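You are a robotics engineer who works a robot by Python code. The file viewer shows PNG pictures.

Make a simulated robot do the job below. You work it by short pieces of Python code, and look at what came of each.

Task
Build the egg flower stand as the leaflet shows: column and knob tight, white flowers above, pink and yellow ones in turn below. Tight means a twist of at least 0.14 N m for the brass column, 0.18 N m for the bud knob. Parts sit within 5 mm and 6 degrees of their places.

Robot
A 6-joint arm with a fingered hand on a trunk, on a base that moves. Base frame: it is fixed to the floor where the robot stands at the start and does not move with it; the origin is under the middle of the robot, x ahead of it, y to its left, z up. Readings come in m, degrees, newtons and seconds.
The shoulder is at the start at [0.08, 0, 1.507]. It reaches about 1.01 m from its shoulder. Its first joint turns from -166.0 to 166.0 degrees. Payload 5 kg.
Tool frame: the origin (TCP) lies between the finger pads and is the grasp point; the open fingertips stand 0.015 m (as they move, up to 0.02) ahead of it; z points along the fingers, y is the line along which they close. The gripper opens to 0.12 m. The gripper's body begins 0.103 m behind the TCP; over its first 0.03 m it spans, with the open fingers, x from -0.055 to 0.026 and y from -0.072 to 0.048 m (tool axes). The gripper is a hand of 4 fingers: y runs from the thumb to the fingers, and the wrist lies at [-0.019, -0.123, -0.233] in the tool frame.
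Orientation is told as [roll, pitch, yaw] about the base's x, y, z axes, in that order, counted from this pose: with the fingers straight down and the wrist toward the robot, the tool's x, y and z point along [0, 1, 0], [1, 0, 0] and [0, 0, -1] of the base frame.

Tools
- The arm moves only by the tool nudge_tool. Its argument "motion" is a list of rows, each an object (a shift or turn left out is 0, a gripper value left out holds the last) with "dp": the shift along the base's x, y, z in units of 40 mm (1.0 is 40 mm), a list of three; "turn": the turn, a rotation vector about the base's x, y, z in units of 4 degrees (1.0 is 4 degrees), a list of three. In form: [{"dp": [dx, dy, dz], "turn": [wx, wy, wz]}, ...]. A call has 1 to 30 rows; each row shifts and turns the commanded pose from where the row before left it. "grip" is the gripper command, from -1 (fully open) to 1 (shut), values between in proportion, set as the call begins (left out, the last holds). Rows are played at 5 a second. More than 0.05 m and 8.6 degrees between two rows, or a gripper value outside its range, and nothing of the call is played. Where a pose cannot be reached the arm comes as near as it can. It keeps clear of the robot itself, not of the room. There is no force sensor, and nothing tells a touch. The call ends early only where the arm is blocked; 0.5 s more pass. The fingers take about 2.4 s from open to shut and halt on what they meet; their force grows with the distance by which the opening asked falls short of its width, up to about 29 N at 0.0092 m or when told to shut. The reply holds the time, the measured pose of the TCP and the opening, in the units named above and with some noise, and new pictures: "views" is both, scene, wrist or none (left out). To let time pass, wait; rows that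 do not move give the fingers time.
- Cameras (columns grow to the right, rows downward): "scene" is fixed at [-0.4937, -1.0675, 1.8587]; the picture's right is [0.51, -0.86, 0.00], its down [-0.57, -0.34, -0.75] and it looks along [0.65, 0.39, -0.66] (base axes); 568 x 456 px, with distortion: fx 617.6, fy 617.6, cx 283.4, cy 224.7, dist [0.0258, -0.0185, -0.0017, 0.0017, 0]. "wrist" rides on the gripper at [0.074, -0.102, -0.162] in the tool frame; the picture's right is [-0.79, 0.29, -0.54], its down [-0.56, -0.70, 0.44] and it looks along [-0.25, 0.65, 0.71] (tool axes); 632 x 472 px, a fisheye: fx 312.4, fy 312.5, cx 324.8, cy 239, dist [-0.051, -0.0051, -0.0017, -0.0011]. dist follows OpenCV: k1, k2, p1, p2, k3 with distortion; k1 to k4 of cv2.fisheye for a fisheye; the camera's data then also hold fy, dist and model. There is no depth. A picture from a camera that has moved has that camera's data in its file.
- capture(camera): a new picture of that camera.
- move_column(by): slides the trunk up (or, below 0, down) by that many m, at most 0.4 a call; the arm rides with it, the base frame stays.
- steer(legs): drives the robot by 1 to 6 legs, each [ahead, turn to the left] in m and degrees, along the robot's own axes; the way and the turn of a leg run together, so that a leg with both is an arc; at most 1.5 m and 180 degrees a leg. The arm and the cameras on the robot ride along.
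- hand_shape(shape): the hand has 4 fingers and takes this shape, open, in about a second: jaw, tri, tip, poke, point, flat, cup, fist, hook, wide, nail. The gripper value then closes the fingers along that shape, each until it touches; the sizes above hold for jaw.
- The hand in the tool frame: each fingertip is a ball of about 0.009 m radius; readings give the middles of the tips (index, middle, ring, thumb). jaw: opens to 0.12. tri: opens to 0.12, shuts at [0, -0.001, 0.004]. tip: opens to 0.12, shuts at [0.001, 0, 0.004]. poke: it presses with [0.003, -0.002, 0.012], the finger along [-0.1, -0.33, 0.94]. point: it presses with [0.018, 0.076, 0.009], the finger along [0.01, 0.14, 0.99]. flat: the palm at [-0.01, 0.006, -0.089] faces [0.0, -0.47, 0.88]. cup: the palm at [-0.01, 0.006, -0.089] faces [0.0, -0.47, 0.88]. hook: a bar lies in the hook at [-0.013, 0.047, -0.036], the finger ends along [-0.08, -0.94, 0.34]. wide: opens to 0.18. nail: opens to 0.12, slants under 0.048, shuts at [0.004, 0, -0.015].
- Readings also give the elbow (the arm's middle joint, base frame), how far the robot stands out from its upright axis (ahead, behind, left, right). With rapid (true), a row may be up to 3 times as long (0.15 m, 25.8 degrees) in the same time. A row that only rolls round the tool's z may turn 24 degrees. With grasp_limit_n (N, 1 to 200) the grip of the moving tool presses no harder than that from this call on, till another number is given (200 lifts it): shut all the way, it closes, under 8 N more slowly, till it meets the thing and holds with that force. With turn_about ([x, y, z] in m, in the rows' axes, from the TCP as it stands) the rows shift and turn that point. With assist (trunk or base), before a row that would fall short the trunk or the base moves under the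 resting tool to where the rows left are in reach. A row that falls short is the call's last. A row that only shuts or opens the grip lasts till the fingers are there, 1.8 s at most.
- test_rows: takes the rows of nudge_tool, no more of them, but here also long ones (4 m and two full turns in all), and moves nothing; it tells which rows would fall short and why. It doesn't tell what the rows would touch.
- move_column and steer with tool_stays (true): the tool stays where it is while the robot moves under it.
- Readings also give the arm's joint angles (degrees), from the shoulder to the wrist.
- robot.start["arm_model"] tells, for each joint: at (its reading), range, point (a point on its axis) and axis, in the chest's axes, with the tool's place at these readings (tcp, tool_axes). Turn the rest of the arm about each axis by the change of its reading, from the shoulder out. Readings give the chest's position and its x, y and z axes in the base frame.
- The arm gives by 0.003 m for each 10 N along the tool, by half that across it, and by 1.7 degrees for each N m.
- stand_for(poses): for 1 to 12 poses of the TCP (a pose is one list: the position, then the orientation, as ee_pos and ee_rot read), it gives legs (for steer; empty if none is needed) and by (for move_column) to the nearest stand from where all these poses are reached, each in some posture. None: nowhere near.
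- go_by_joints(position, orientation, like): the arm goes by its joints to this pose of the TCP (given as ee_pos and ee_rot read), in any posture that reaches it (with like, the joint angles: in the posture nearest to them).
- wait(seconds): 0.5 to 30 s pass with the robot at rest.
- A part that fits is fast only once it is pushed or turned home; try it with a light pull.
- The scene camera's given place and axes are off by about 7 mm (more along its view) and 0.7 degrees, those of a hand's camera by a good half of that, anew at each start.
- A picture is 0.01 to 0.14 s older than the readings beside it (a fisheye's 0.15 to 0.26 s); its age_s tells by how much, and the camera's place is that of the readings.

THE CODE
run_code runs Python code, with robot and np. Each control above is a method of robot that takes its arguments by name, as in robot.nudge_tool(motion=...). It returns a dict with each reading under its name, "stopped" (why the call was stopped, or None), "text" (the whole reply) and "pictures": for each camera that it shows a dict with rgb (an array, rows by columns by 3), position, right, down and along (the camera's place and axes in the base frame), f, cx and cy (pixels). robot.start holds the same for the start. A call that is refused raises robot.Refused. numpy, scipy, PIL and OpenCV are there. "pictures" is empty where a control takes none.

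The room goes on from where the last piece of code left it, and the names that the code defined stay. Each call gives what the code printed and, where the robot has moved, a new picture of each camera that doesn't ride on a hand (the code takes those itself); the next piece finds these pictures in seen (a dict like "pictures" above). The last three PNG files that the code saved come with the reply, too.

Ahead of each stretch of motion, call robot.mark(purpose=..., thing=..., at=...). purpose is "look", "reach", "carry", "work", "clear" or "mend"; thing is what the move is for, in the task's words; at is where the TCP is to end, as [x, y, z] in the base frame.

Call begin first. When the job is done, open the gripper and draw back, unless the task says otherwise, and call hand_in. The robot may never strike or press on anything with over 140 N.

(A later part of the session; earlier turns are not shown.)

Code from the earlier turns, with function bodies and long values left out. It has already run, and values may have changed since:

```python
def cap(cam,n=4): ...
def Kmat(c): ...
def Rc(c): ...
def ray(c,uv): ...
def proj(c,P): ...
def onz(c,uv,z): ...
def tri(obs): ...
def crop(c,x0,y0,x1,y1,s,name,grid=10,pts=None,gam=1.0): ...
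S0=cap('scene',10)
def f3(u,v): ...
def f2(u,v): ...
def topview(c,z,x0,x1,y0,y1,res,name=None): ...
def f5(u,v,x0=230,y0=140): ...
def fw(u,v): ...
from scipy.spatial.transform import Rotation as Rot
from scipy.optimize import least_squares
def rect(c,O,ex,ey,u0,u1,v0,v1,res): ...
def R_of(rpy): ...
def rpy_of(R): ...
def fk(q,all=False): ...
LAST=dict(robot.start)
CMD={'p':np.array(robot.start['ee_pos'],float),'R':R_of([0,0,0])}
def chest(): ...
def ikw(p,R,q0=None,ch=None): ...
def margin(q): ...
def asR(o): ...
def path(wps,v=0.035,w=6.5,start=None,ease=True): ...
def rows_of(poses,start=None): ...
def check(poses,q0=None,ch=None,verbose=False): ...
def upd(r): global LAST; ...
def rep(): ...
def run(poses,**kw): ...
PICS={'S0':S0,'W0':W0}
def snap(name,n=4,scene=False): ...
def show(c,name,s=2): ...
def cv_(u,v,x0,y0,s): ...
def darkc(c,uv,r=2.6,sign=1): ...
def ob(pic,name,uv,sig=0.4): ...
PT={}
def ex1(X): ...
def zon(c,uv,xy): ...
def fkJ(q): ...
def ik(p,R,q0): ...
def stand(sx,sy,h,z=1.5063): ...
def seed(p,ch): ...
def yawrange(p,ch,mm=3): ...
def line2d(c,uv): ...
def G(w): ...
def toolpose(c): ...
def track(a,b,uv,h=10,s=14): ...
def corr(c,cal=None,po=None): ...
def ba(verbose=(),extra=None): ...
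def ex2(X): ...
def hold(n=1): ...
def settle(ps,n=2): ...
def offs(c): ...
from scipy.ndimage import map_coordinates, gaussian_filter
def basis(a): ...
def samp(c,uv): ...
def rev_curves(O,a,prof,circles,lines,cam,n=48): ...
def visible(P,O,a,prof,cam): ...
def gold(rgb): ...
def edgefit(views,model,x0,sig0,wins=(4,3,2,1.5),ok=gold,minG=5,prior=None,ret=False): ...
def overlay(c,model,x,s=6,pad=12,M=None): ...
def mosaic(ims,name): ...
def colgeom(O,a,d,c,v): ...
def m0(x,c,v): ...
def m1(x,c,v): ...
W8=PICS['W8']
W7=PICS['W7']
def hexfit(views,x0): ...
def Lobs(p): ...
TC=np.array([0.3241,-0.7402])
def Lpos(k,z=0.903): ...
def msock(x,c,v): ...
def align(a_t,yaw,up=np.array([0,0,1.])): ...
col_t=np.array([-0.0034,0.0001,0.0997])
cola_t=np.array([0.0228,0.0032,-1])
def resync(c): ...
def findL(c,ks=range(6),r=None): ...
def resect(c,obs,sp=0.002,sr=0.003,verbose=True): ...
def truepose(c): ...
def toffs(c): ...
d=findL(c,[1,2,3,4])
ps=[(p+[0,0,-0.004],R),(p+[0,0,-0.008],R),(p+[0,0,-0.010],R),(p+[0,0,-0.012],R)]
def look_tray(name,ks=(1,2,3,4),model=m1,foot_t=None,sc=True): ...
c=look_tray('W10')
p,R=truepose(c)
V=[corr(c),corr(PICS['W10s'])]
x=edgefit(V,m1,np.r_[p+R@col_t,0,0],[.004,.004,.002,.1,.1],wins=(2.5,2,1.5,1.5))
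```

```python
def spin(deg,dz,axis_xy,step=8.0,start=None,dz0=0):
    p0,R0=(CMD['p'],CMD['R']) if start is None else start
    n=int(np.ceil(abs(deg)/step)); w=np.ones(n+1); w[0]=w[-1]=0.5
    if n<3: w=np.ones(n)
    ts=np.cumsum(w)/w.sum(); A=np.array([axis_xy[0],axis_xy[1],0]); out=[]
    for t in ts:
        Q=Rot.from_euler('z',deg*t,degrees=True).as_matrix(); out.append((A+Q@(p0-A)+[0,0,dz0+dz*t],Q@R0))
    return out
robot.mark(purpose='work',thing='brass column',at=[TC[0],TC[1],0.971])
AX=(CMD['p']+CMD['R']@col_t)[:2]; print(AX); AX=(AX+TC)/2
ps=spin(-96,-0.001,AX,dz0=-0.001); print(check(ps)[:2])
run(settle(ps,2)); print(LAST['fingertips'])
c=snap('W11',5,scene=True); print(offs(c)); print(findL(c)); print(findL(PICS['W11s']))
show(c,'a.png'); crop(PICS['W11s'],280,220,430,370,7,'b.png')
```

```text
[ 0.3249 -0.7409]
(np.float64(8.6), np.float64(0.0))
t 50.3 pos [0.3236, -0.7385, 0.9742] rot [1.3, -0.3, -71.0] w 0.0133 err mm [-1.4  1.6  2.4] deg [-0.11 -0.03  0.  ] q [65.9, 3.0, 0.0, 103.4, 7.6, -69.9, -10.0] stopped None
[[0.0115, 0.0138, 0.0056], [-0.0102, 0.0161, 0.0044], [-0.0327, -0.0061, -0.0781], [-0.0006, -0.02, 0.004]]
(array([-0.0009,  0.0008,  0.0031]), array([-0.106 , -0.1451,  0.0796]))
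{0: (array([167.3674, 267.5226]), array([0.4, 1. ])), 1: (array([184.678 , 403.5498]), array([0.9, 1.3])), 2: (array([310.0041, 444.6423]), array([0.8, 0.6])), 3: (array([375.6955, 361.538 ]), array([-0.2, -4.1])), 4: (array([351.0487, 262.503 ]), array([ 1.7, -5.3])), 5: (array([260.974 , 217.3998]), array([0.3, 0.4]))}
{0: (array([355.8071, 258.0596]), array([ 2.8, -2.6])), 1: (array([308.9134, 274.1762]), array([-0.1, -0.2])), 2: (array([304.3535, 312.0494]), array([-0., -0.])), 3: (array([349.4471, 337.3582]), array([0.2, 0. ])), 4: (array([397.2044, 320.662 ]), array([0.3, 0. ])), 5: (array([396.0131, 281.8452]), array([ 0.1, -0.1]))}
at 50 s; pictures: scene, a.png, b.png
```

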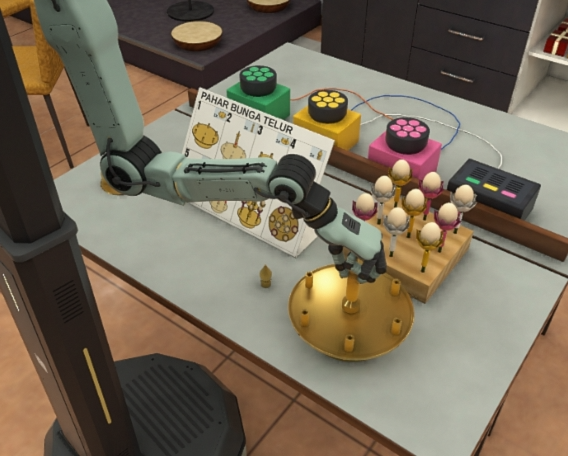

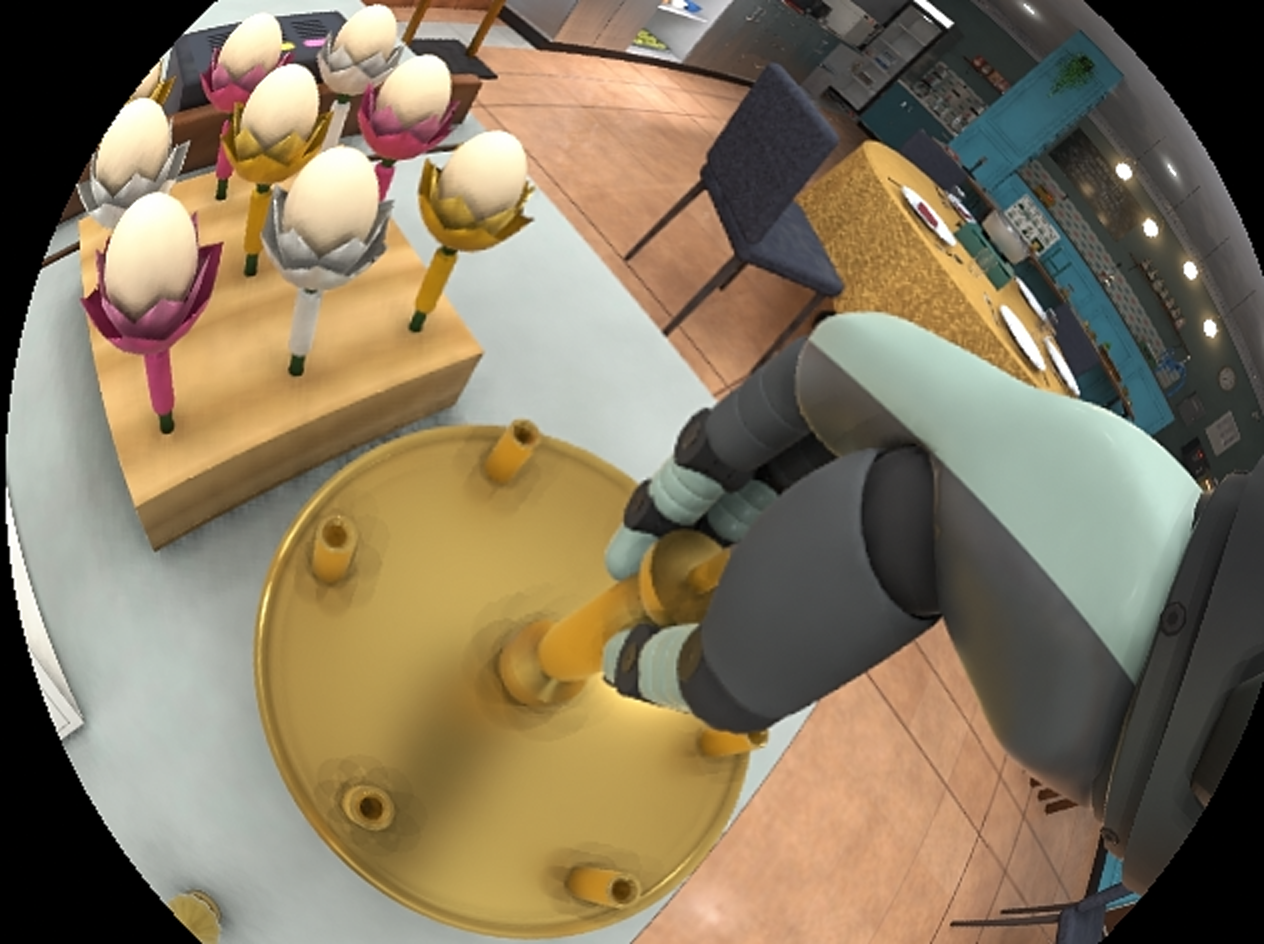

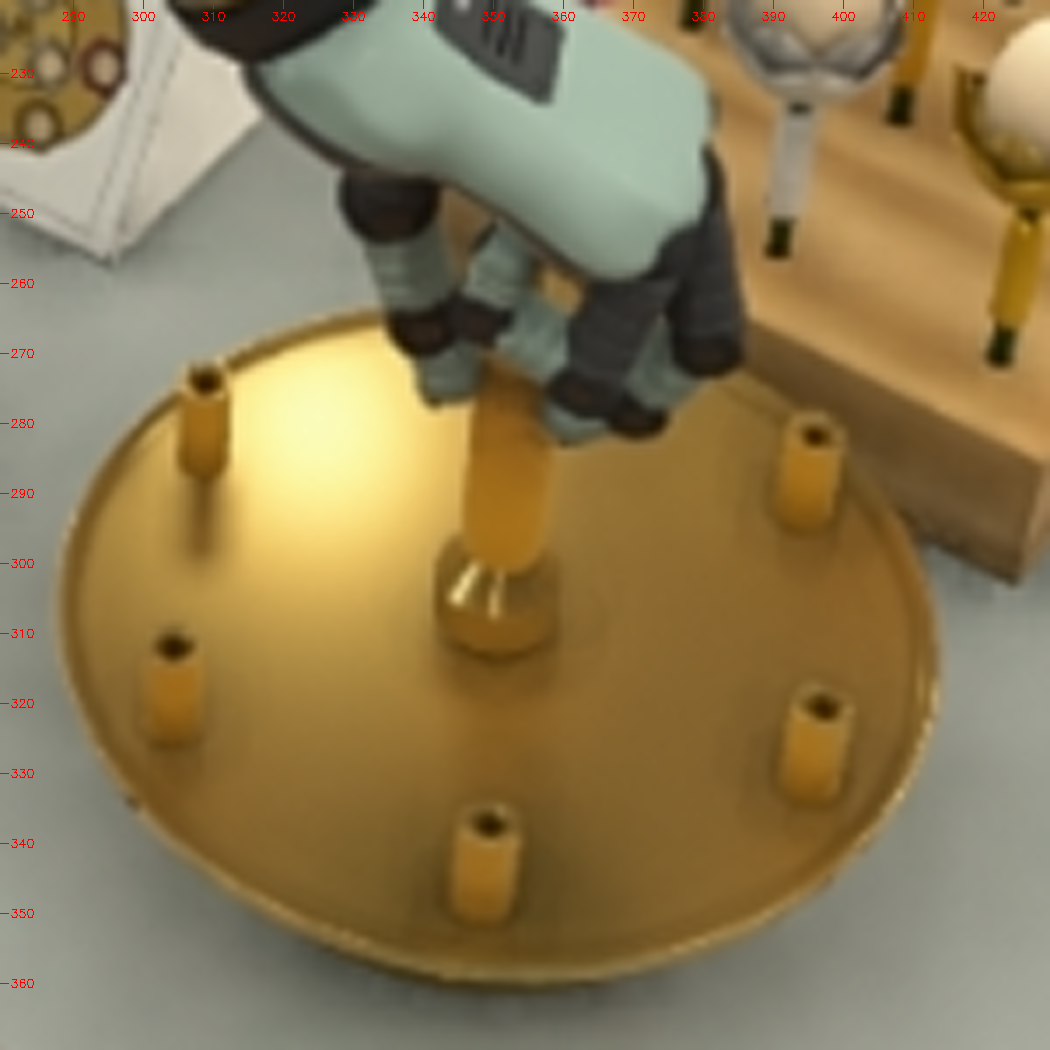

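```python
def colz(name,ks,show_=None):
    c=PICS[name]; d=findL(c,ks); resect(c,[(Lpos(k),d[k][0]) for k in d]); p,R=truepose(c)
    V=[corr(c)]
    x=edgefit(V,m1,np.r_[TC,(p+R@col_t)[2],0,0],[.001,.001,.004,.01,.01],wins=(2.5,2,1.5,1.5)); 
    print(name,'tool z',p[2].round(4),'offs',toffs(c),'\n   col',x,'in tool',R.T@(x[:3]-p))
    if show_: mosaic([overlay(V[0],m1,x,8,M=edgefit.M[0])],show_)
    return x
def footshift(a,b,box=(293,316,339,363)):
    A=PICS[a]['f32'];B=PICS[b]['f32'];y0,y1,x0,x1=box
    T=A[y0:y1,x0:x1]; ys,xs=np.mgrid[y0:y1,x0:x1]
    def f(x):
        I=np.stack([map_coordinates(B[:,:,k],[ys+x[1],xs+x[0]],order=3) for k in range(3)],-1); return (I*x[2]+x[3]-T).ravel()
    return least_squares(f,[0.01,0.01,1,0],loss='soft_l1',f_scale=4,diff_step=None,x_scale=[1,1,.1,10]).x[:2]
colz('W10',(1,2,3,4)); colz('W11',(0,1,2,5),'a.png')
print(footshift('W10s','W11s'),footshift('W10s','W11s',(330,355,340,358)))
print(proj(corr(S0),[*TC,0.875])-proj(corr(S0),[*TC,0.876]))
```

```text
po [ 0.  -0.2  0.7 -5.2  1.3  0.9] res [[-0.1, 0.5], [0.1, -0.7], [-0.0, 0.1], [0.1, 0.0]]
W10 tool z 0.9757 offs (array([-0.001 ,  0.0011,  0.0019]), array([-0.0832,  0.0052, -0.2782])) 
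   col [ 0.3243 -0.7399  0.8765 -0.0033  0.0025] in tool [-0.0035  0.0005  0.0991]
po [-0.6 -0.9  0.3 -1.2  0.5  1. ] res [[-0.1, -0.0], [-0.1, -0.1], [0.1, 0.0], [0.1, 0.1]]
W11 tool z 0.9746 offs (array([-0.    ,  0.0006,  0.0029]), array([-0.0813, -0.1368, -0.0085])) 
   col [ 0.324  -0.7403  0.8758 -0.003   0.0055] in tool [-0.0036 -0.0001  0.0988]
[0.0078 0.0365] [0.0102 0.0103]
[-0.034   0.3164]
at 50 s; pictures: a.png
```

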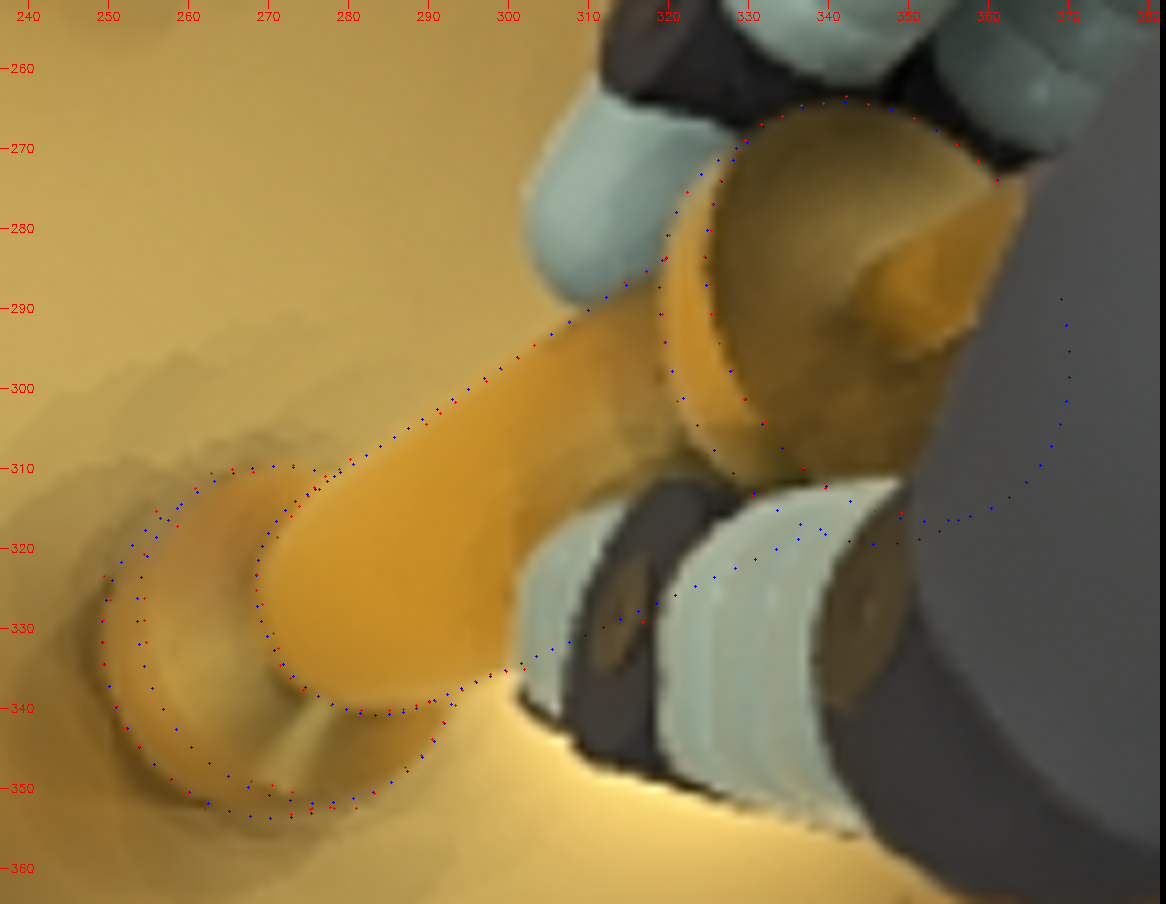

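```python
ps=spin(-96,-0.0005,AX); print(check(ps)[:2])
run(settle(ps,2)); print(LAST['fingertips'])
c=snap('W12',5,scene=True); print(offs(c)); print(findL(c)); print(findL(PICS['W12s']))
show(c,'a.png'); crop(PICS['W12s'],280,220,430,370,7,'b.png')
```

```text
(np.float64(8.8), np.float64(0.0))
t 53.4 pos [0.3221, -0.741, 0.9753] rot [1.6, -0.2, -167.3] w 0.0134 err mm [-2.7  0.1  4. ] deg [-0.29 -0.05 -0.3 ] q [46.7, 19.0, 0.0, 81.9, -38.0, -106.7, 96.3] stopped None
[[0.0115, 0.0138, 0.0056], [-0.0102, 0.0161, 0.0044], [-0.0327, -0.0061, -0.0781], [-0.0002, -0.0206, 0.0044]]
(array([-0.0016, -0.0001,  0.0031]), array([-0.298 ,  0.0915, -0.1798]))
{0: (array([260.4999, 448.2798]), array([ 1.2, -0.9])), 1: (array([362.6492, 405.0794]), array([ 0.5, -0.8])), 2: (array([357.5266, 303.9347]), array([-12.4,  -1.5])), 3: (array([301.3264, 228.8189]), array([ 0.7, -0.5])), 4: (array([199.3166, 233.3142]), array([ 1.3, -0.6])), 5: (array([157.6875, 350.6986]), array([1.2, 0.2]))}
{0: (array([354.8715, 261.5646]), array([1.8, 0.9])), 1: (array([308.9416, 274.1896]), array([-0.1, -0.2])), 2: (array([304.3583, 312.0767]), array([-0., -0.])), 3: (array([349.488 , 337.3652]), array([0.2, 0. ])), 4: (array([397.205 , 320.6515]), array([0.3, 0. ])), 5: (array([396.0546, 281.83  ]), array([ 0.1, -0.1]))}
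at 53 s; pictures: scene, a.png, b.png
```

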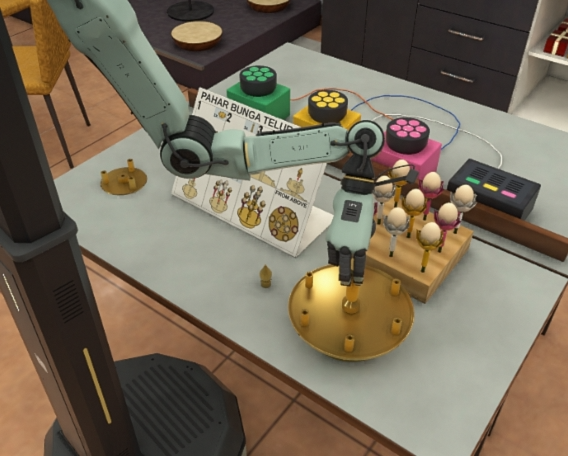

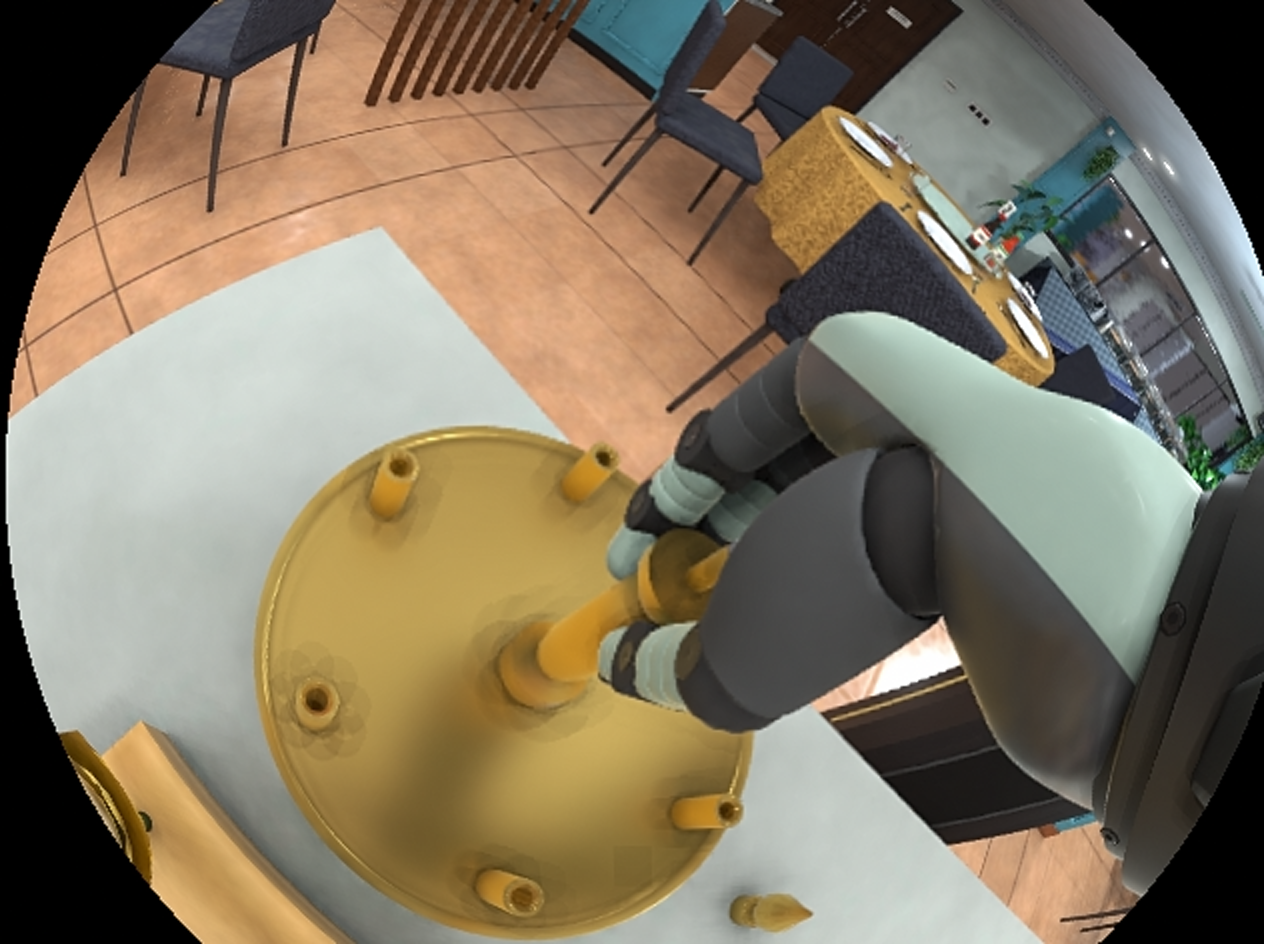

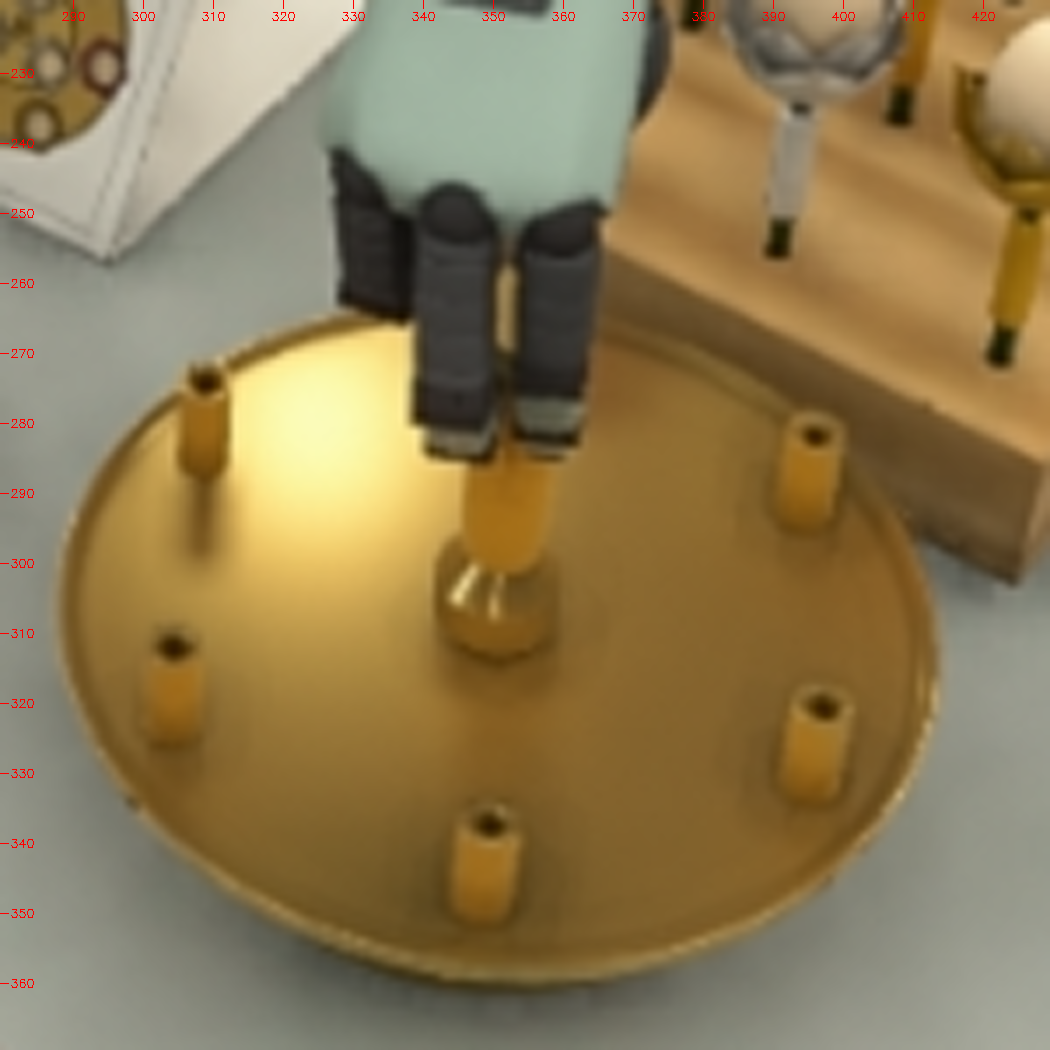

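```python
colz('W12',(0,1,3,4,5))
def footshift(a,b,box=(293,316,339,363)):
    A=PICS[a]['f32'];B=PICS[b]['f32'];y0,y1,x0,x1=box
    hp=lambda I: gaussian_filter(I,(0.6,0.6,0))-gaussian_filter(I,(3,3,0))
    A=hp(A);B=hp(B)
    T=A[y0:y1,x0:x1]; ys,xs=np.mgrid[y0:y1,x0:x1]
    def f(x):
        I=np.stack([map_coordinates(B[:,:,k],[ys+x[1]-10,xs+x[0]-10],order=3) for k in range(3)],-1); return (I*x[2]-T).ravel()
    return least_squares(f,[10,10.,1],loss='soft_l1',f_scale=3,diff_step=1e-3).x[:2]-10
for a,b in [('W9s','W10s'),('W10s','W11s'),('W11s','W12s'),('W10s','W12s')]: print(a,b,footshift(a,b),footshift(a,b,(308,316,342,360)),footshift(a,b,(330,355,340,358)))
mosaic([crop(PICS[k],335,285,367,322,12,None) for k in ('S0','W10s','W11s','W12s')],'a.png')
mosaic([crop(PICS[k],235,255,375,365,5,None) for k in ('W10','W12')],'b.png')
```

```text
po [-1.  -0.5 -0.6 -2.9  0.8 -0.6] res [[-0.0, 0.2], [0.1, -0.0], [0.1, 0.0], [-0.2, 0.3], [0.1, -0.5]]
W12 tool z 0.9744 offs (array([-0.0007, -0.0006,  0.0031]), array([-0.1744,  0.0009, -0.2619])) 
   col [ 0.3237 -0.7405  0.8752  0.0025 -0.0022] in tool [-0.0038 -0.0002  0.0991]
W9s W10s [0.1886 3.544 ] [-2.6061 -0.4508] [0.0325 0.0149]
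W10s W11s [0.0044 0.0722] [0.0387 0.0295] [-0.0056 -0.0058]
W11s W12s [-0.0034  0.0954] [0.007  0.1245] [-0.0164  0.0024]
W10s W12s [-0.0018  0.1762] [0.0426 0.1511] [-0.0262 -0.0026]
at 53 s; pictures: a.png, b.png
```

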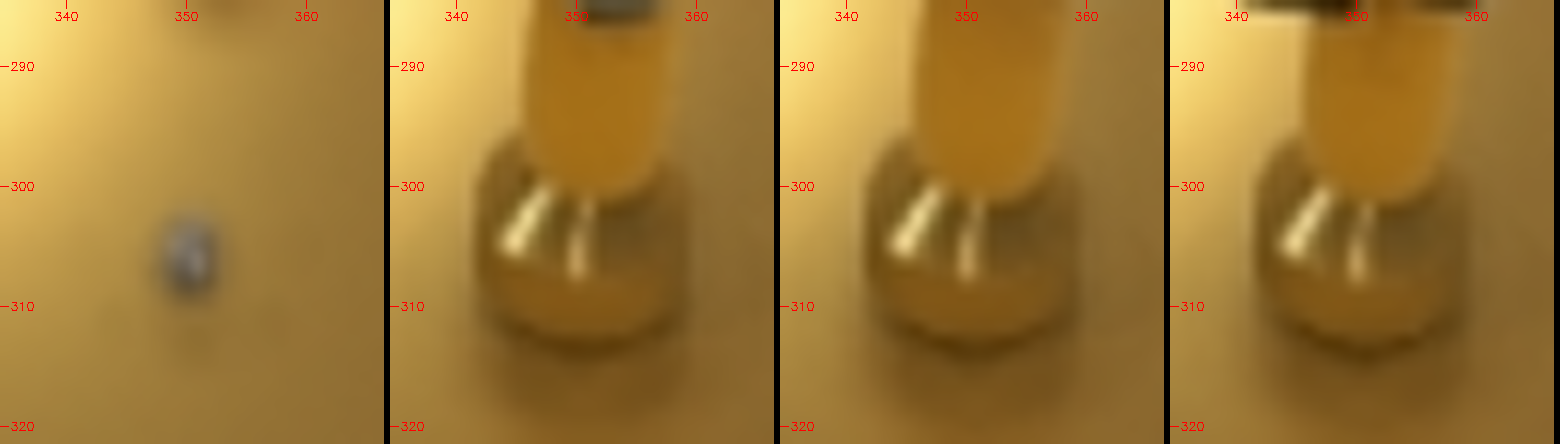

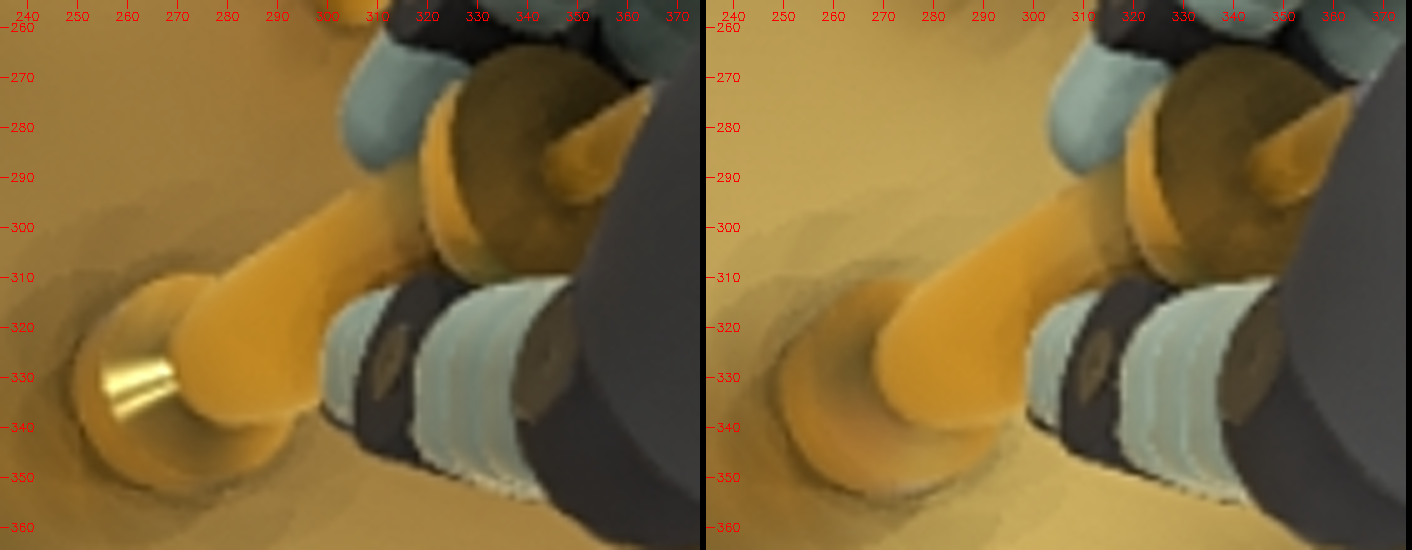

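```python
def roll(deg,step,start=None):
    p0,R0=(CMD['p'],CMD['R']) if start is None else start
    n=int(np.ceil(abs(deg)/step))+1; w=np.ones(n); w[0]=w[-1]=0.5
    return [(p0.copy(),Rot.from_euler('z',deg*t,degrees=True).as_matrix()@R0) for t in np.cumsum(w)/w.sum()]
PC=np.array([0.3246,-0.7405,0.9728])
first=[(PC,R_of([0,0,-163]))]
back=roll(190,18,first[-1]); print(check(first+back)[:2],robot.test_rows(motion=rows_of(first+back))['text'])
run(hold(1)+first+back,grip=G(0.046)); print(LAST['fingertips'])
snap('C1o',4,scene=True)
fw_=roll(-196,13); print(check(fw_)[:2])
run(hold(1),grip=1.0,grasp_limit_n=6); print(LAST['fingertips'])
snap('C1a',4,scene=True)
mosaic([crop(PICS[k],235,235,385,375,5,None) for k in ('C1o','C1a')],'a.png')
print(footshift('W12s','C1as'),findL(PICS['C1as'],(1,2,3,4)))
```

```text
(np.float64(6.9), np.float64(0.0)) every row is in reach
fingertips at the last pose, as now bent (base frame): [[0.33, -0.724, 0.97], [0.342, -0.743, 0.971], [0.333, -0.772, 1.053], [0.305, -0.749, 0.971]]
t 58.0 pos [0.3234, -0.7402, 0.9744] rot [-0.1, -0.1, 26.9] w 0.0459 err mm [-1.2  0.3  1.6] deg [-0.04 -0.13 -0.1 ] q [72.4, 29.4, 0.0, 65.5, 35.4, -108.5, -107.1] stopped None
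[[0.0109, 0.0326, 0.0045], [-0.0113, 0.0323, 0.0045], [-0.0331, -0.0078, -0.0664], [0.0004, -0.033, 0.0035]]
(np.float64(6.9), np.float64(0.0))
t 59.7 pos [0.3239, -0.74, 0.9744] rot [-0.1, -0.2, 26.9] w 0.0196 err mm [-0.7  0.5  1.6] deg [ 0.   -0.22 -0.1 ] q [72.4, 29.4, 0.0, 65.5, 35.4, -108.5, -107.1] stopped None
[[0.0105, 0.0172, 0.0051], [-0.0116, 0.0168, 0.0048], [-0.0331, -0.0078, -0.0664], [0.0002, -0.0236, 0.0028]]
[ 0.0032 -0.0008] {1: (array([308.9259, 274.2494]), array([-0.1, -0.1])), 2: (array([304.3581, 312.0702]), array([-0., -0.])), 3: (array([349.4152, 337.3592]), array([0.2, 0. ])), 4: (array([397.2061, 320.6345]), array([ 0.3, -0. ]))}
at 60 s; pictures: scene, a.png
```

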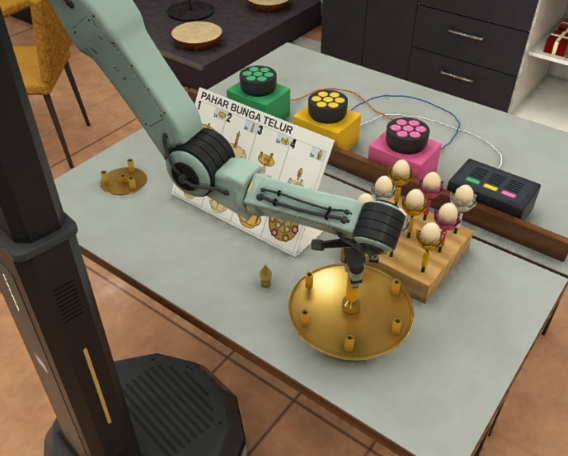

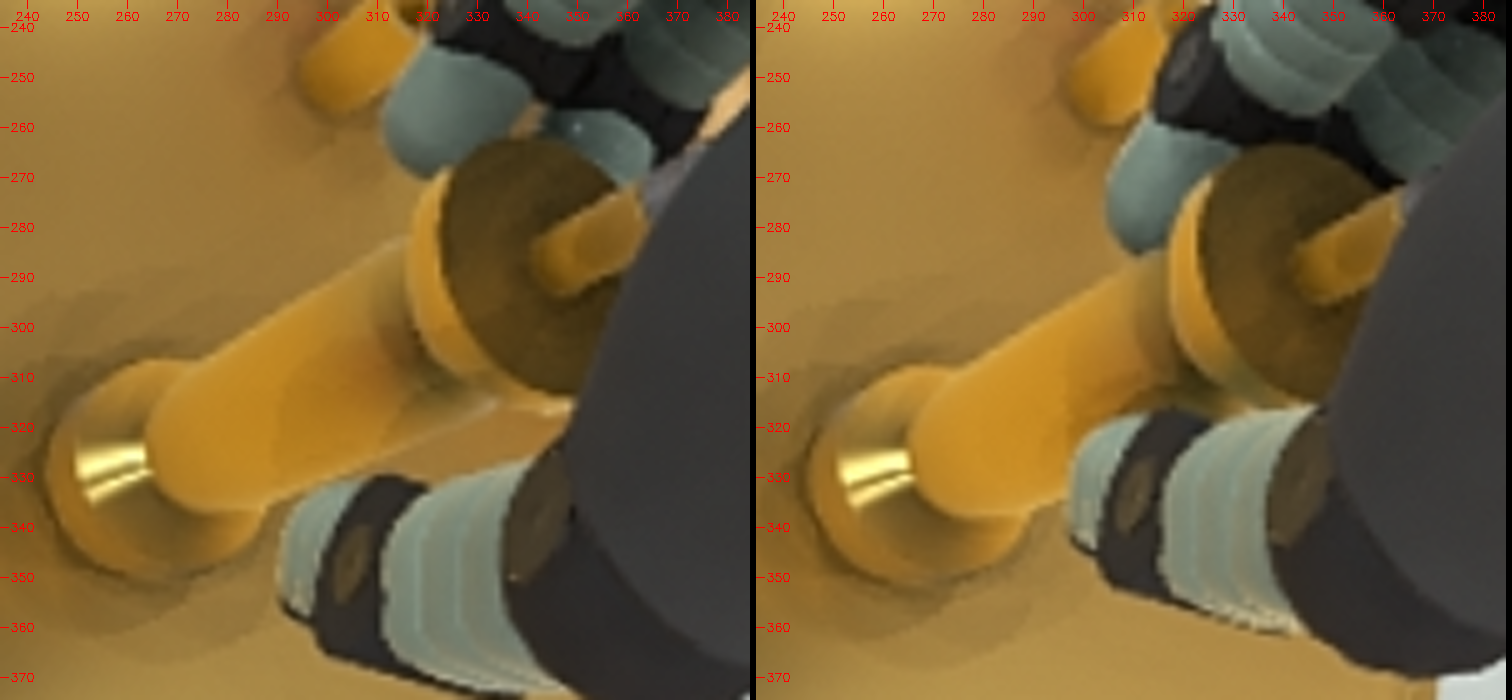

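```python
run(fw_); print(LAST['fingertips'])
snap('C1b',4,scene=True)
mosaic([crop(PICS[k],235,235,385,375,5,None) for k in ('C1a','C1b')],'a.png')
def trayres(k,ks=(1,2,3,4)): return {i:v[1].tolist() for i,v in findL(PICS[k],ks).items()}
print(footshift('W12s','C1bs'),trayres('C1bs'))
```

```text
t 63.4 pos [0.3219, -0.7392, 0.9755] rot [0.2, 0.0, -169.0] w 0.0173 err mm [-2.7  1.3  2.7] deg [-0.2  -0.04 -0.  ] q [47.0, 20.1, 0.0, 80.4, -37.5, -108.2, 97.1] stopped None
[[0.0105, 0.0172, 0.0051], [-0.0113, 0.015, 0.005], [-0.033, -0.0048, -0.0773], [-0.0003, -0.0215, 0.0036]]
[0.0113 0.1656] {1: [-0.1, -0.2], 2: [-0.0, 0.0], 3: [0.2, 0.0], 4: [0.3, -0.0]}
at 63 s; pictures: scene, a.png
```

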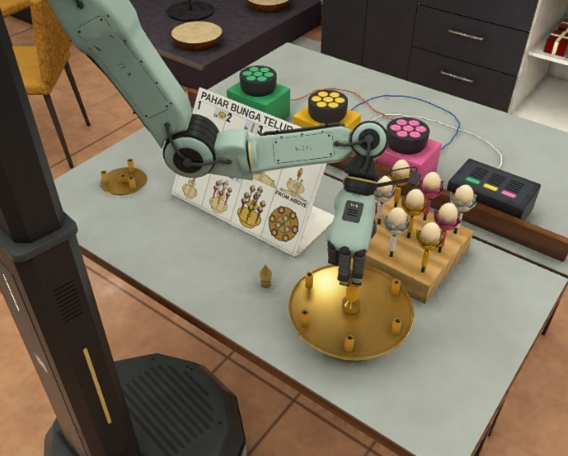

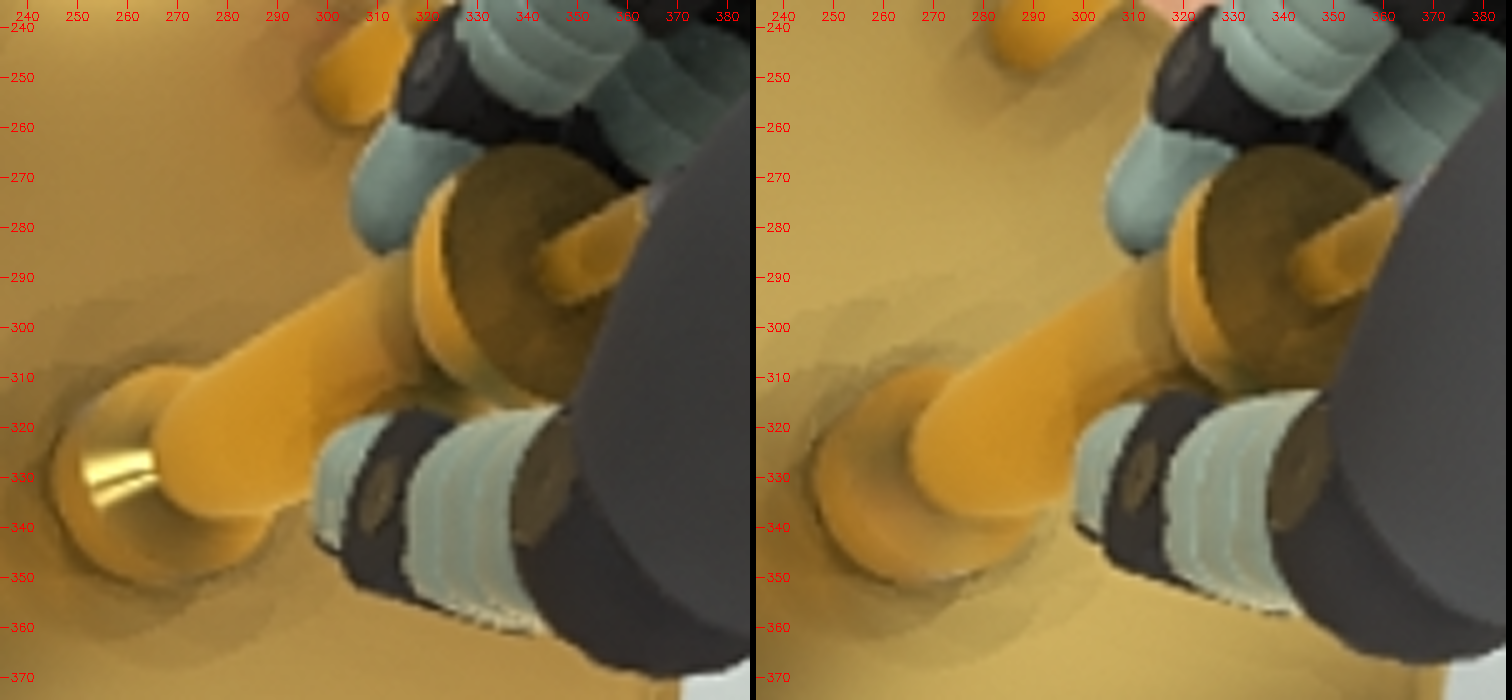

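```python
NS=1; prev='C1bs'
def stroke(tag,lim=6,opn=0.046,deg=196):
    run(hold(1)+roll(deg,18),grip=G(opn))
    snap(tag+'a',3)
    run(hold(1)+roll(-deg,13),grip=1.0,grasp_limit_n=lim); print(LAST['fingertips'])
    snap(tag+'b',5,scene=True)
for i in range(3):
    NS+=1; tag='C%d'%NS; stroke(tag)
    sh=footshift(prev,tag+'bs'); tr=trayres(tag+'bs'); print(tag,sh,tr); prev=tag+'bs'
    if sh[1]<0.12 or np.abs(np.array(list(tr.values()))).max()>0.7: break
mosaic([crop(PICS[k],235,235,385,375,5,None) for k in (tag+'a',tag+'b')],'a.png')
print(footshift('W10s',prev))
```

```text
t 68.1 pos [0.3231, -0.7393, 0.974] rot [-0.2, -0.3, 26.9] w 0.0445 err mm [-1.5  1.2  1.2] deg [-0.04 -0.36 -0.1 ] q [72.6, 29.3, 0.0, 65.4, 35.5, -108.4, -107.3] stopped None
t 73.4 pos [0.3233, -0.7392, 0.9748] rot [0.3, -0.2, -169.2] w 0.0162 err mm [-1.3  1.3  2. ] deg [-0.33  0.14 -0.2 ] q [46.9, 20.2, 0.0, 80.2, -37.5, -108.2, 97.4] stopped None
[[0.0106, 0.0172, 0.0052], [-0.0109, 0.017, 0.0048], [-0.0323, -0.0043, -0.0773], [0.0008, -0.0194, 0.0039]]
C2 [-0.0389  0.2418] {1: [-0.0, -0.2], 2: [-0.1, 0.0], 3: [0.2, -0.0], 4: [0.3, 0.0]}
t 78.0 pos [0.322, -0.7419, 0.9741] rot [-0.5, -0.3, 27.1] w 0.0449 err mm [-2.6 -1.4  1.3] deg [-0.31 -0.49  0.1 ] q [72.6, 29.4, 0.0, 65.6, 35.4, -108.5, -107.6] stopped None
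t 83.0 pos [0.3217, -0.7392, 0.9745] rot [0.5, -0.4, -169.3] w 0.0171 err mm [-2.9  1.3  1.7] deg [-0.57  0.3  -0.3 ] q [47.0, 20.0, 0.0, 80.3, -37.8, -108.1, 97.6] stopped None
[[0.0112, 0.0156, 0.0055], [-0.0106, 0.0152, 0.0057], [-0.0327, -0.0052, -0.0775], [-0.0005, -0.0214, 0.0039]]
C3 [-0.0042  0.1572] {1: [-0.0, -0.1], 2: [-0.1, -0.0], 3: [0.2, 0.0], 4: [0.3, 0.1]}
t 87.5 pos [0.3221, -0.7411, 0.9761] rot [-0.5, 0.1, 27.1] w 0.0452 err mm [-2.5 -0.6  3.3] deg [-0.49 -0.14  0.1 ] q [72.5, 29.0, 0.0, 66.2, 35.4, -108.5, -107.4] stopped None
t 92.8 pos [0.3228, -0.7394, 0.9743] rot [0.4, -0.2, -169.3] w 0.0178 err mm [-1.8  1.1  1.5] deg [-0.43  0.12 -0.3 ] q [46.8, 20.2, 0.0, 80.1, -37.7, -108.3, 97.7] stopped None
[[0.0118, 0.0174, 0.0043], [-0.0112, 0.0171, 0.0052], [-0.0333, -0.0057, -0.0776], [0.0012, -0.021, 0.003]]
C4 [0.0065 0.1881] {1: [-0.1, -0.2], 2: [-0.1, -0.0], 3: [0.2, 0.0], 4: [0.4, 0.1]}
[-0.0364  0.9335]
at 93 s; pictures: scene, a.png
```

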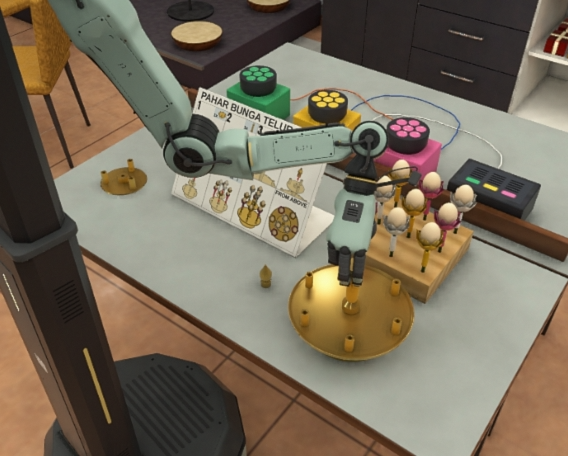

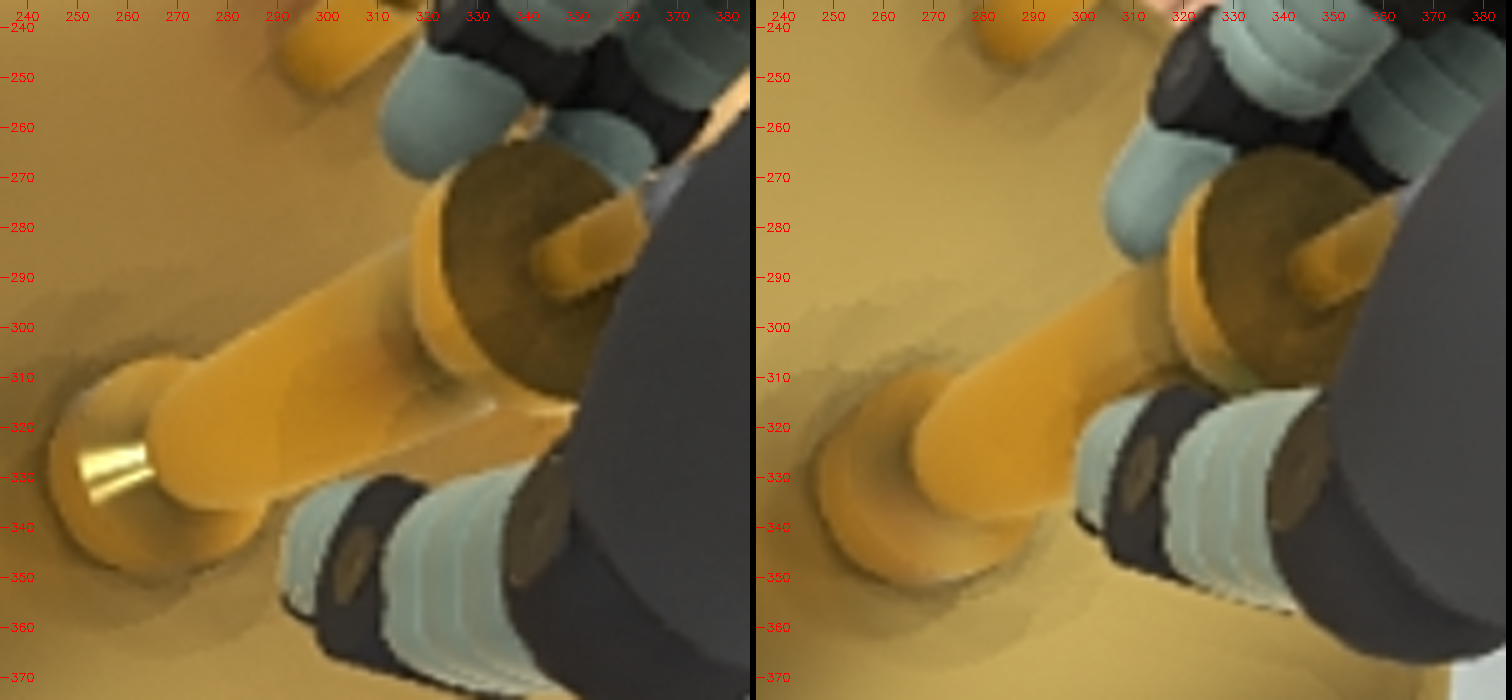

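```python
def stroke(tag,lim=6,opn=0.046,deg=196,dz=0):
    st=(CMD['p']+[0,0,dz],CMD['R'])
    run([st]+roll(deg,18,st),grip=G(opn))
    run(hold(1)+roll(-deg,13),grip=1.0,grasp_limit_n=lim); print(LAST['fingertips'])
    snap(tag+'b',6,scene=True)
for i in range(5):
    NS+=1; tag='C%d'%NS; stroke(tag,dz=-0.002 if i==0 else -0.0005)
    sh=footshift(prev,tag+'bs'); tr=trayres(tag+'bs'); print(tag,sh,tr); prev=tag+'bs'
    if sh[1]<0.125 or np.abs(np.array(list(tr.values()))).max()>0.7: break
mosaic([crop(PICS[k],235,235,385,375,5,None) for k in ('C4b',tag+'b')],'a.png')
mosaic([crop(PICS[k],335,285,367,322,12,None) for k in ('W10s','C4bs',prev)],'b.png')
print(footshift('W10s',prev))
```

```text
t 96.1 pos [0.3214, -0.7387, 0.9732] rot [-0.2, 0.2, 27.1] w 0.045 err mm [-3.2  1.8  2.4] deg [-0.27  0.09  0.1 ] q [72.5, 29.1, 0.0, 65.9, 35.1, -108.5, -107.4] stopped None
t 101.3 pos [0.3242, -0.7409, 0.972] rot [0.1, 0.0, -169.2] w 0.0179 err mm [-0.4 -0.4  1.2] deg [-0.1  -0.02 -0.2 ] q [47.1, 20.3, 0.0, 79.7, -37.3, -108.0, 97.6] stopped None
[[0.0112, 0.016, 0.0043], [-0.0106, 0.0176, 0.005], [-0.0325, -0.0057, -0.0781], [-0.0007, -0.0195, 0.0042]]
C5 [-0.0026  0.179 ] {1: [-0.0, -0.2], 2: [-0.0, -0.0], 3: [0.2, 0.1], 4: [0.4, 0.0]}
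t 106.0 pos [0.3231, -0.7398, 0.9711] rot [-0.1, 0.1, 27.1] w 0.0445 err mm [-1.5  0.7  0.8] deg [-0.13  0.04  0.1 ] q [72.4, 29.3, 0.0, 65.1, 35.2, -108.1, -107.6] stopped None
t 111.0 pos [0.3239, -0.74, 0.9722] rot [0.5, -0.3, -169.1] w 0.0151 err mm [-0.7  0.5  1.9] deg [-0.55  0.2  -0.1 ] q [46.9, 20.0, 0.0, 79.9, -37.7, -107.7, 97.8] stopped None
[[0.0112, 0.0155, 0.0053], [-0.0113, 0.0149, 0.005], [-0.0324, -0.0046, -0.0778], [-0.0012, -0.021, 0.0037]]
C6 [-0.0332  0.216 ] {1: [0.0, -0.2], 2: [-0.1, -0.0], 3: [0.2, 0.1], 4: [0.4, 0.1]}
t 115.6 pos [0.3218, -0.7398, 0.9708] rot [-0.2, -0.1, 27.0] w 0.044 err mm [-2.8  0.7  1. ] deg [-0.13 -0.18 -0.  ] q [72.5, 29.3, 0.0, 65.1, 35.3, -108.1, -107.7] stopped None
t 120.7 pos [0.3244, -0.7408, 0.9728] rot [0.1, -0.3, -168.9] w 0.0173 err mm [-0.2 -0.3  3. ] deg [-0.16  0.28  0.1 ] q [47.0, 20.2, 0.0, 79.7, -37.5, -107.9, 97.4] stopped None
[[0.0103, 0.0157, 0.0052], [-0.011, 0.0183, 0.0047], [-0.0335, -0.0052, -0.0777], [0.0013, -0.0196, 0.004]]
C7 [-0.0126  0.0975] {1: [0.0, -0.1], 2: [-0.1, -0.0], 3: [0.3, 0.1], 4: [0.4, 0.1]}
[-0.1019  1.4648]
at 121 s; pictures: scene, a.png, b.png
```

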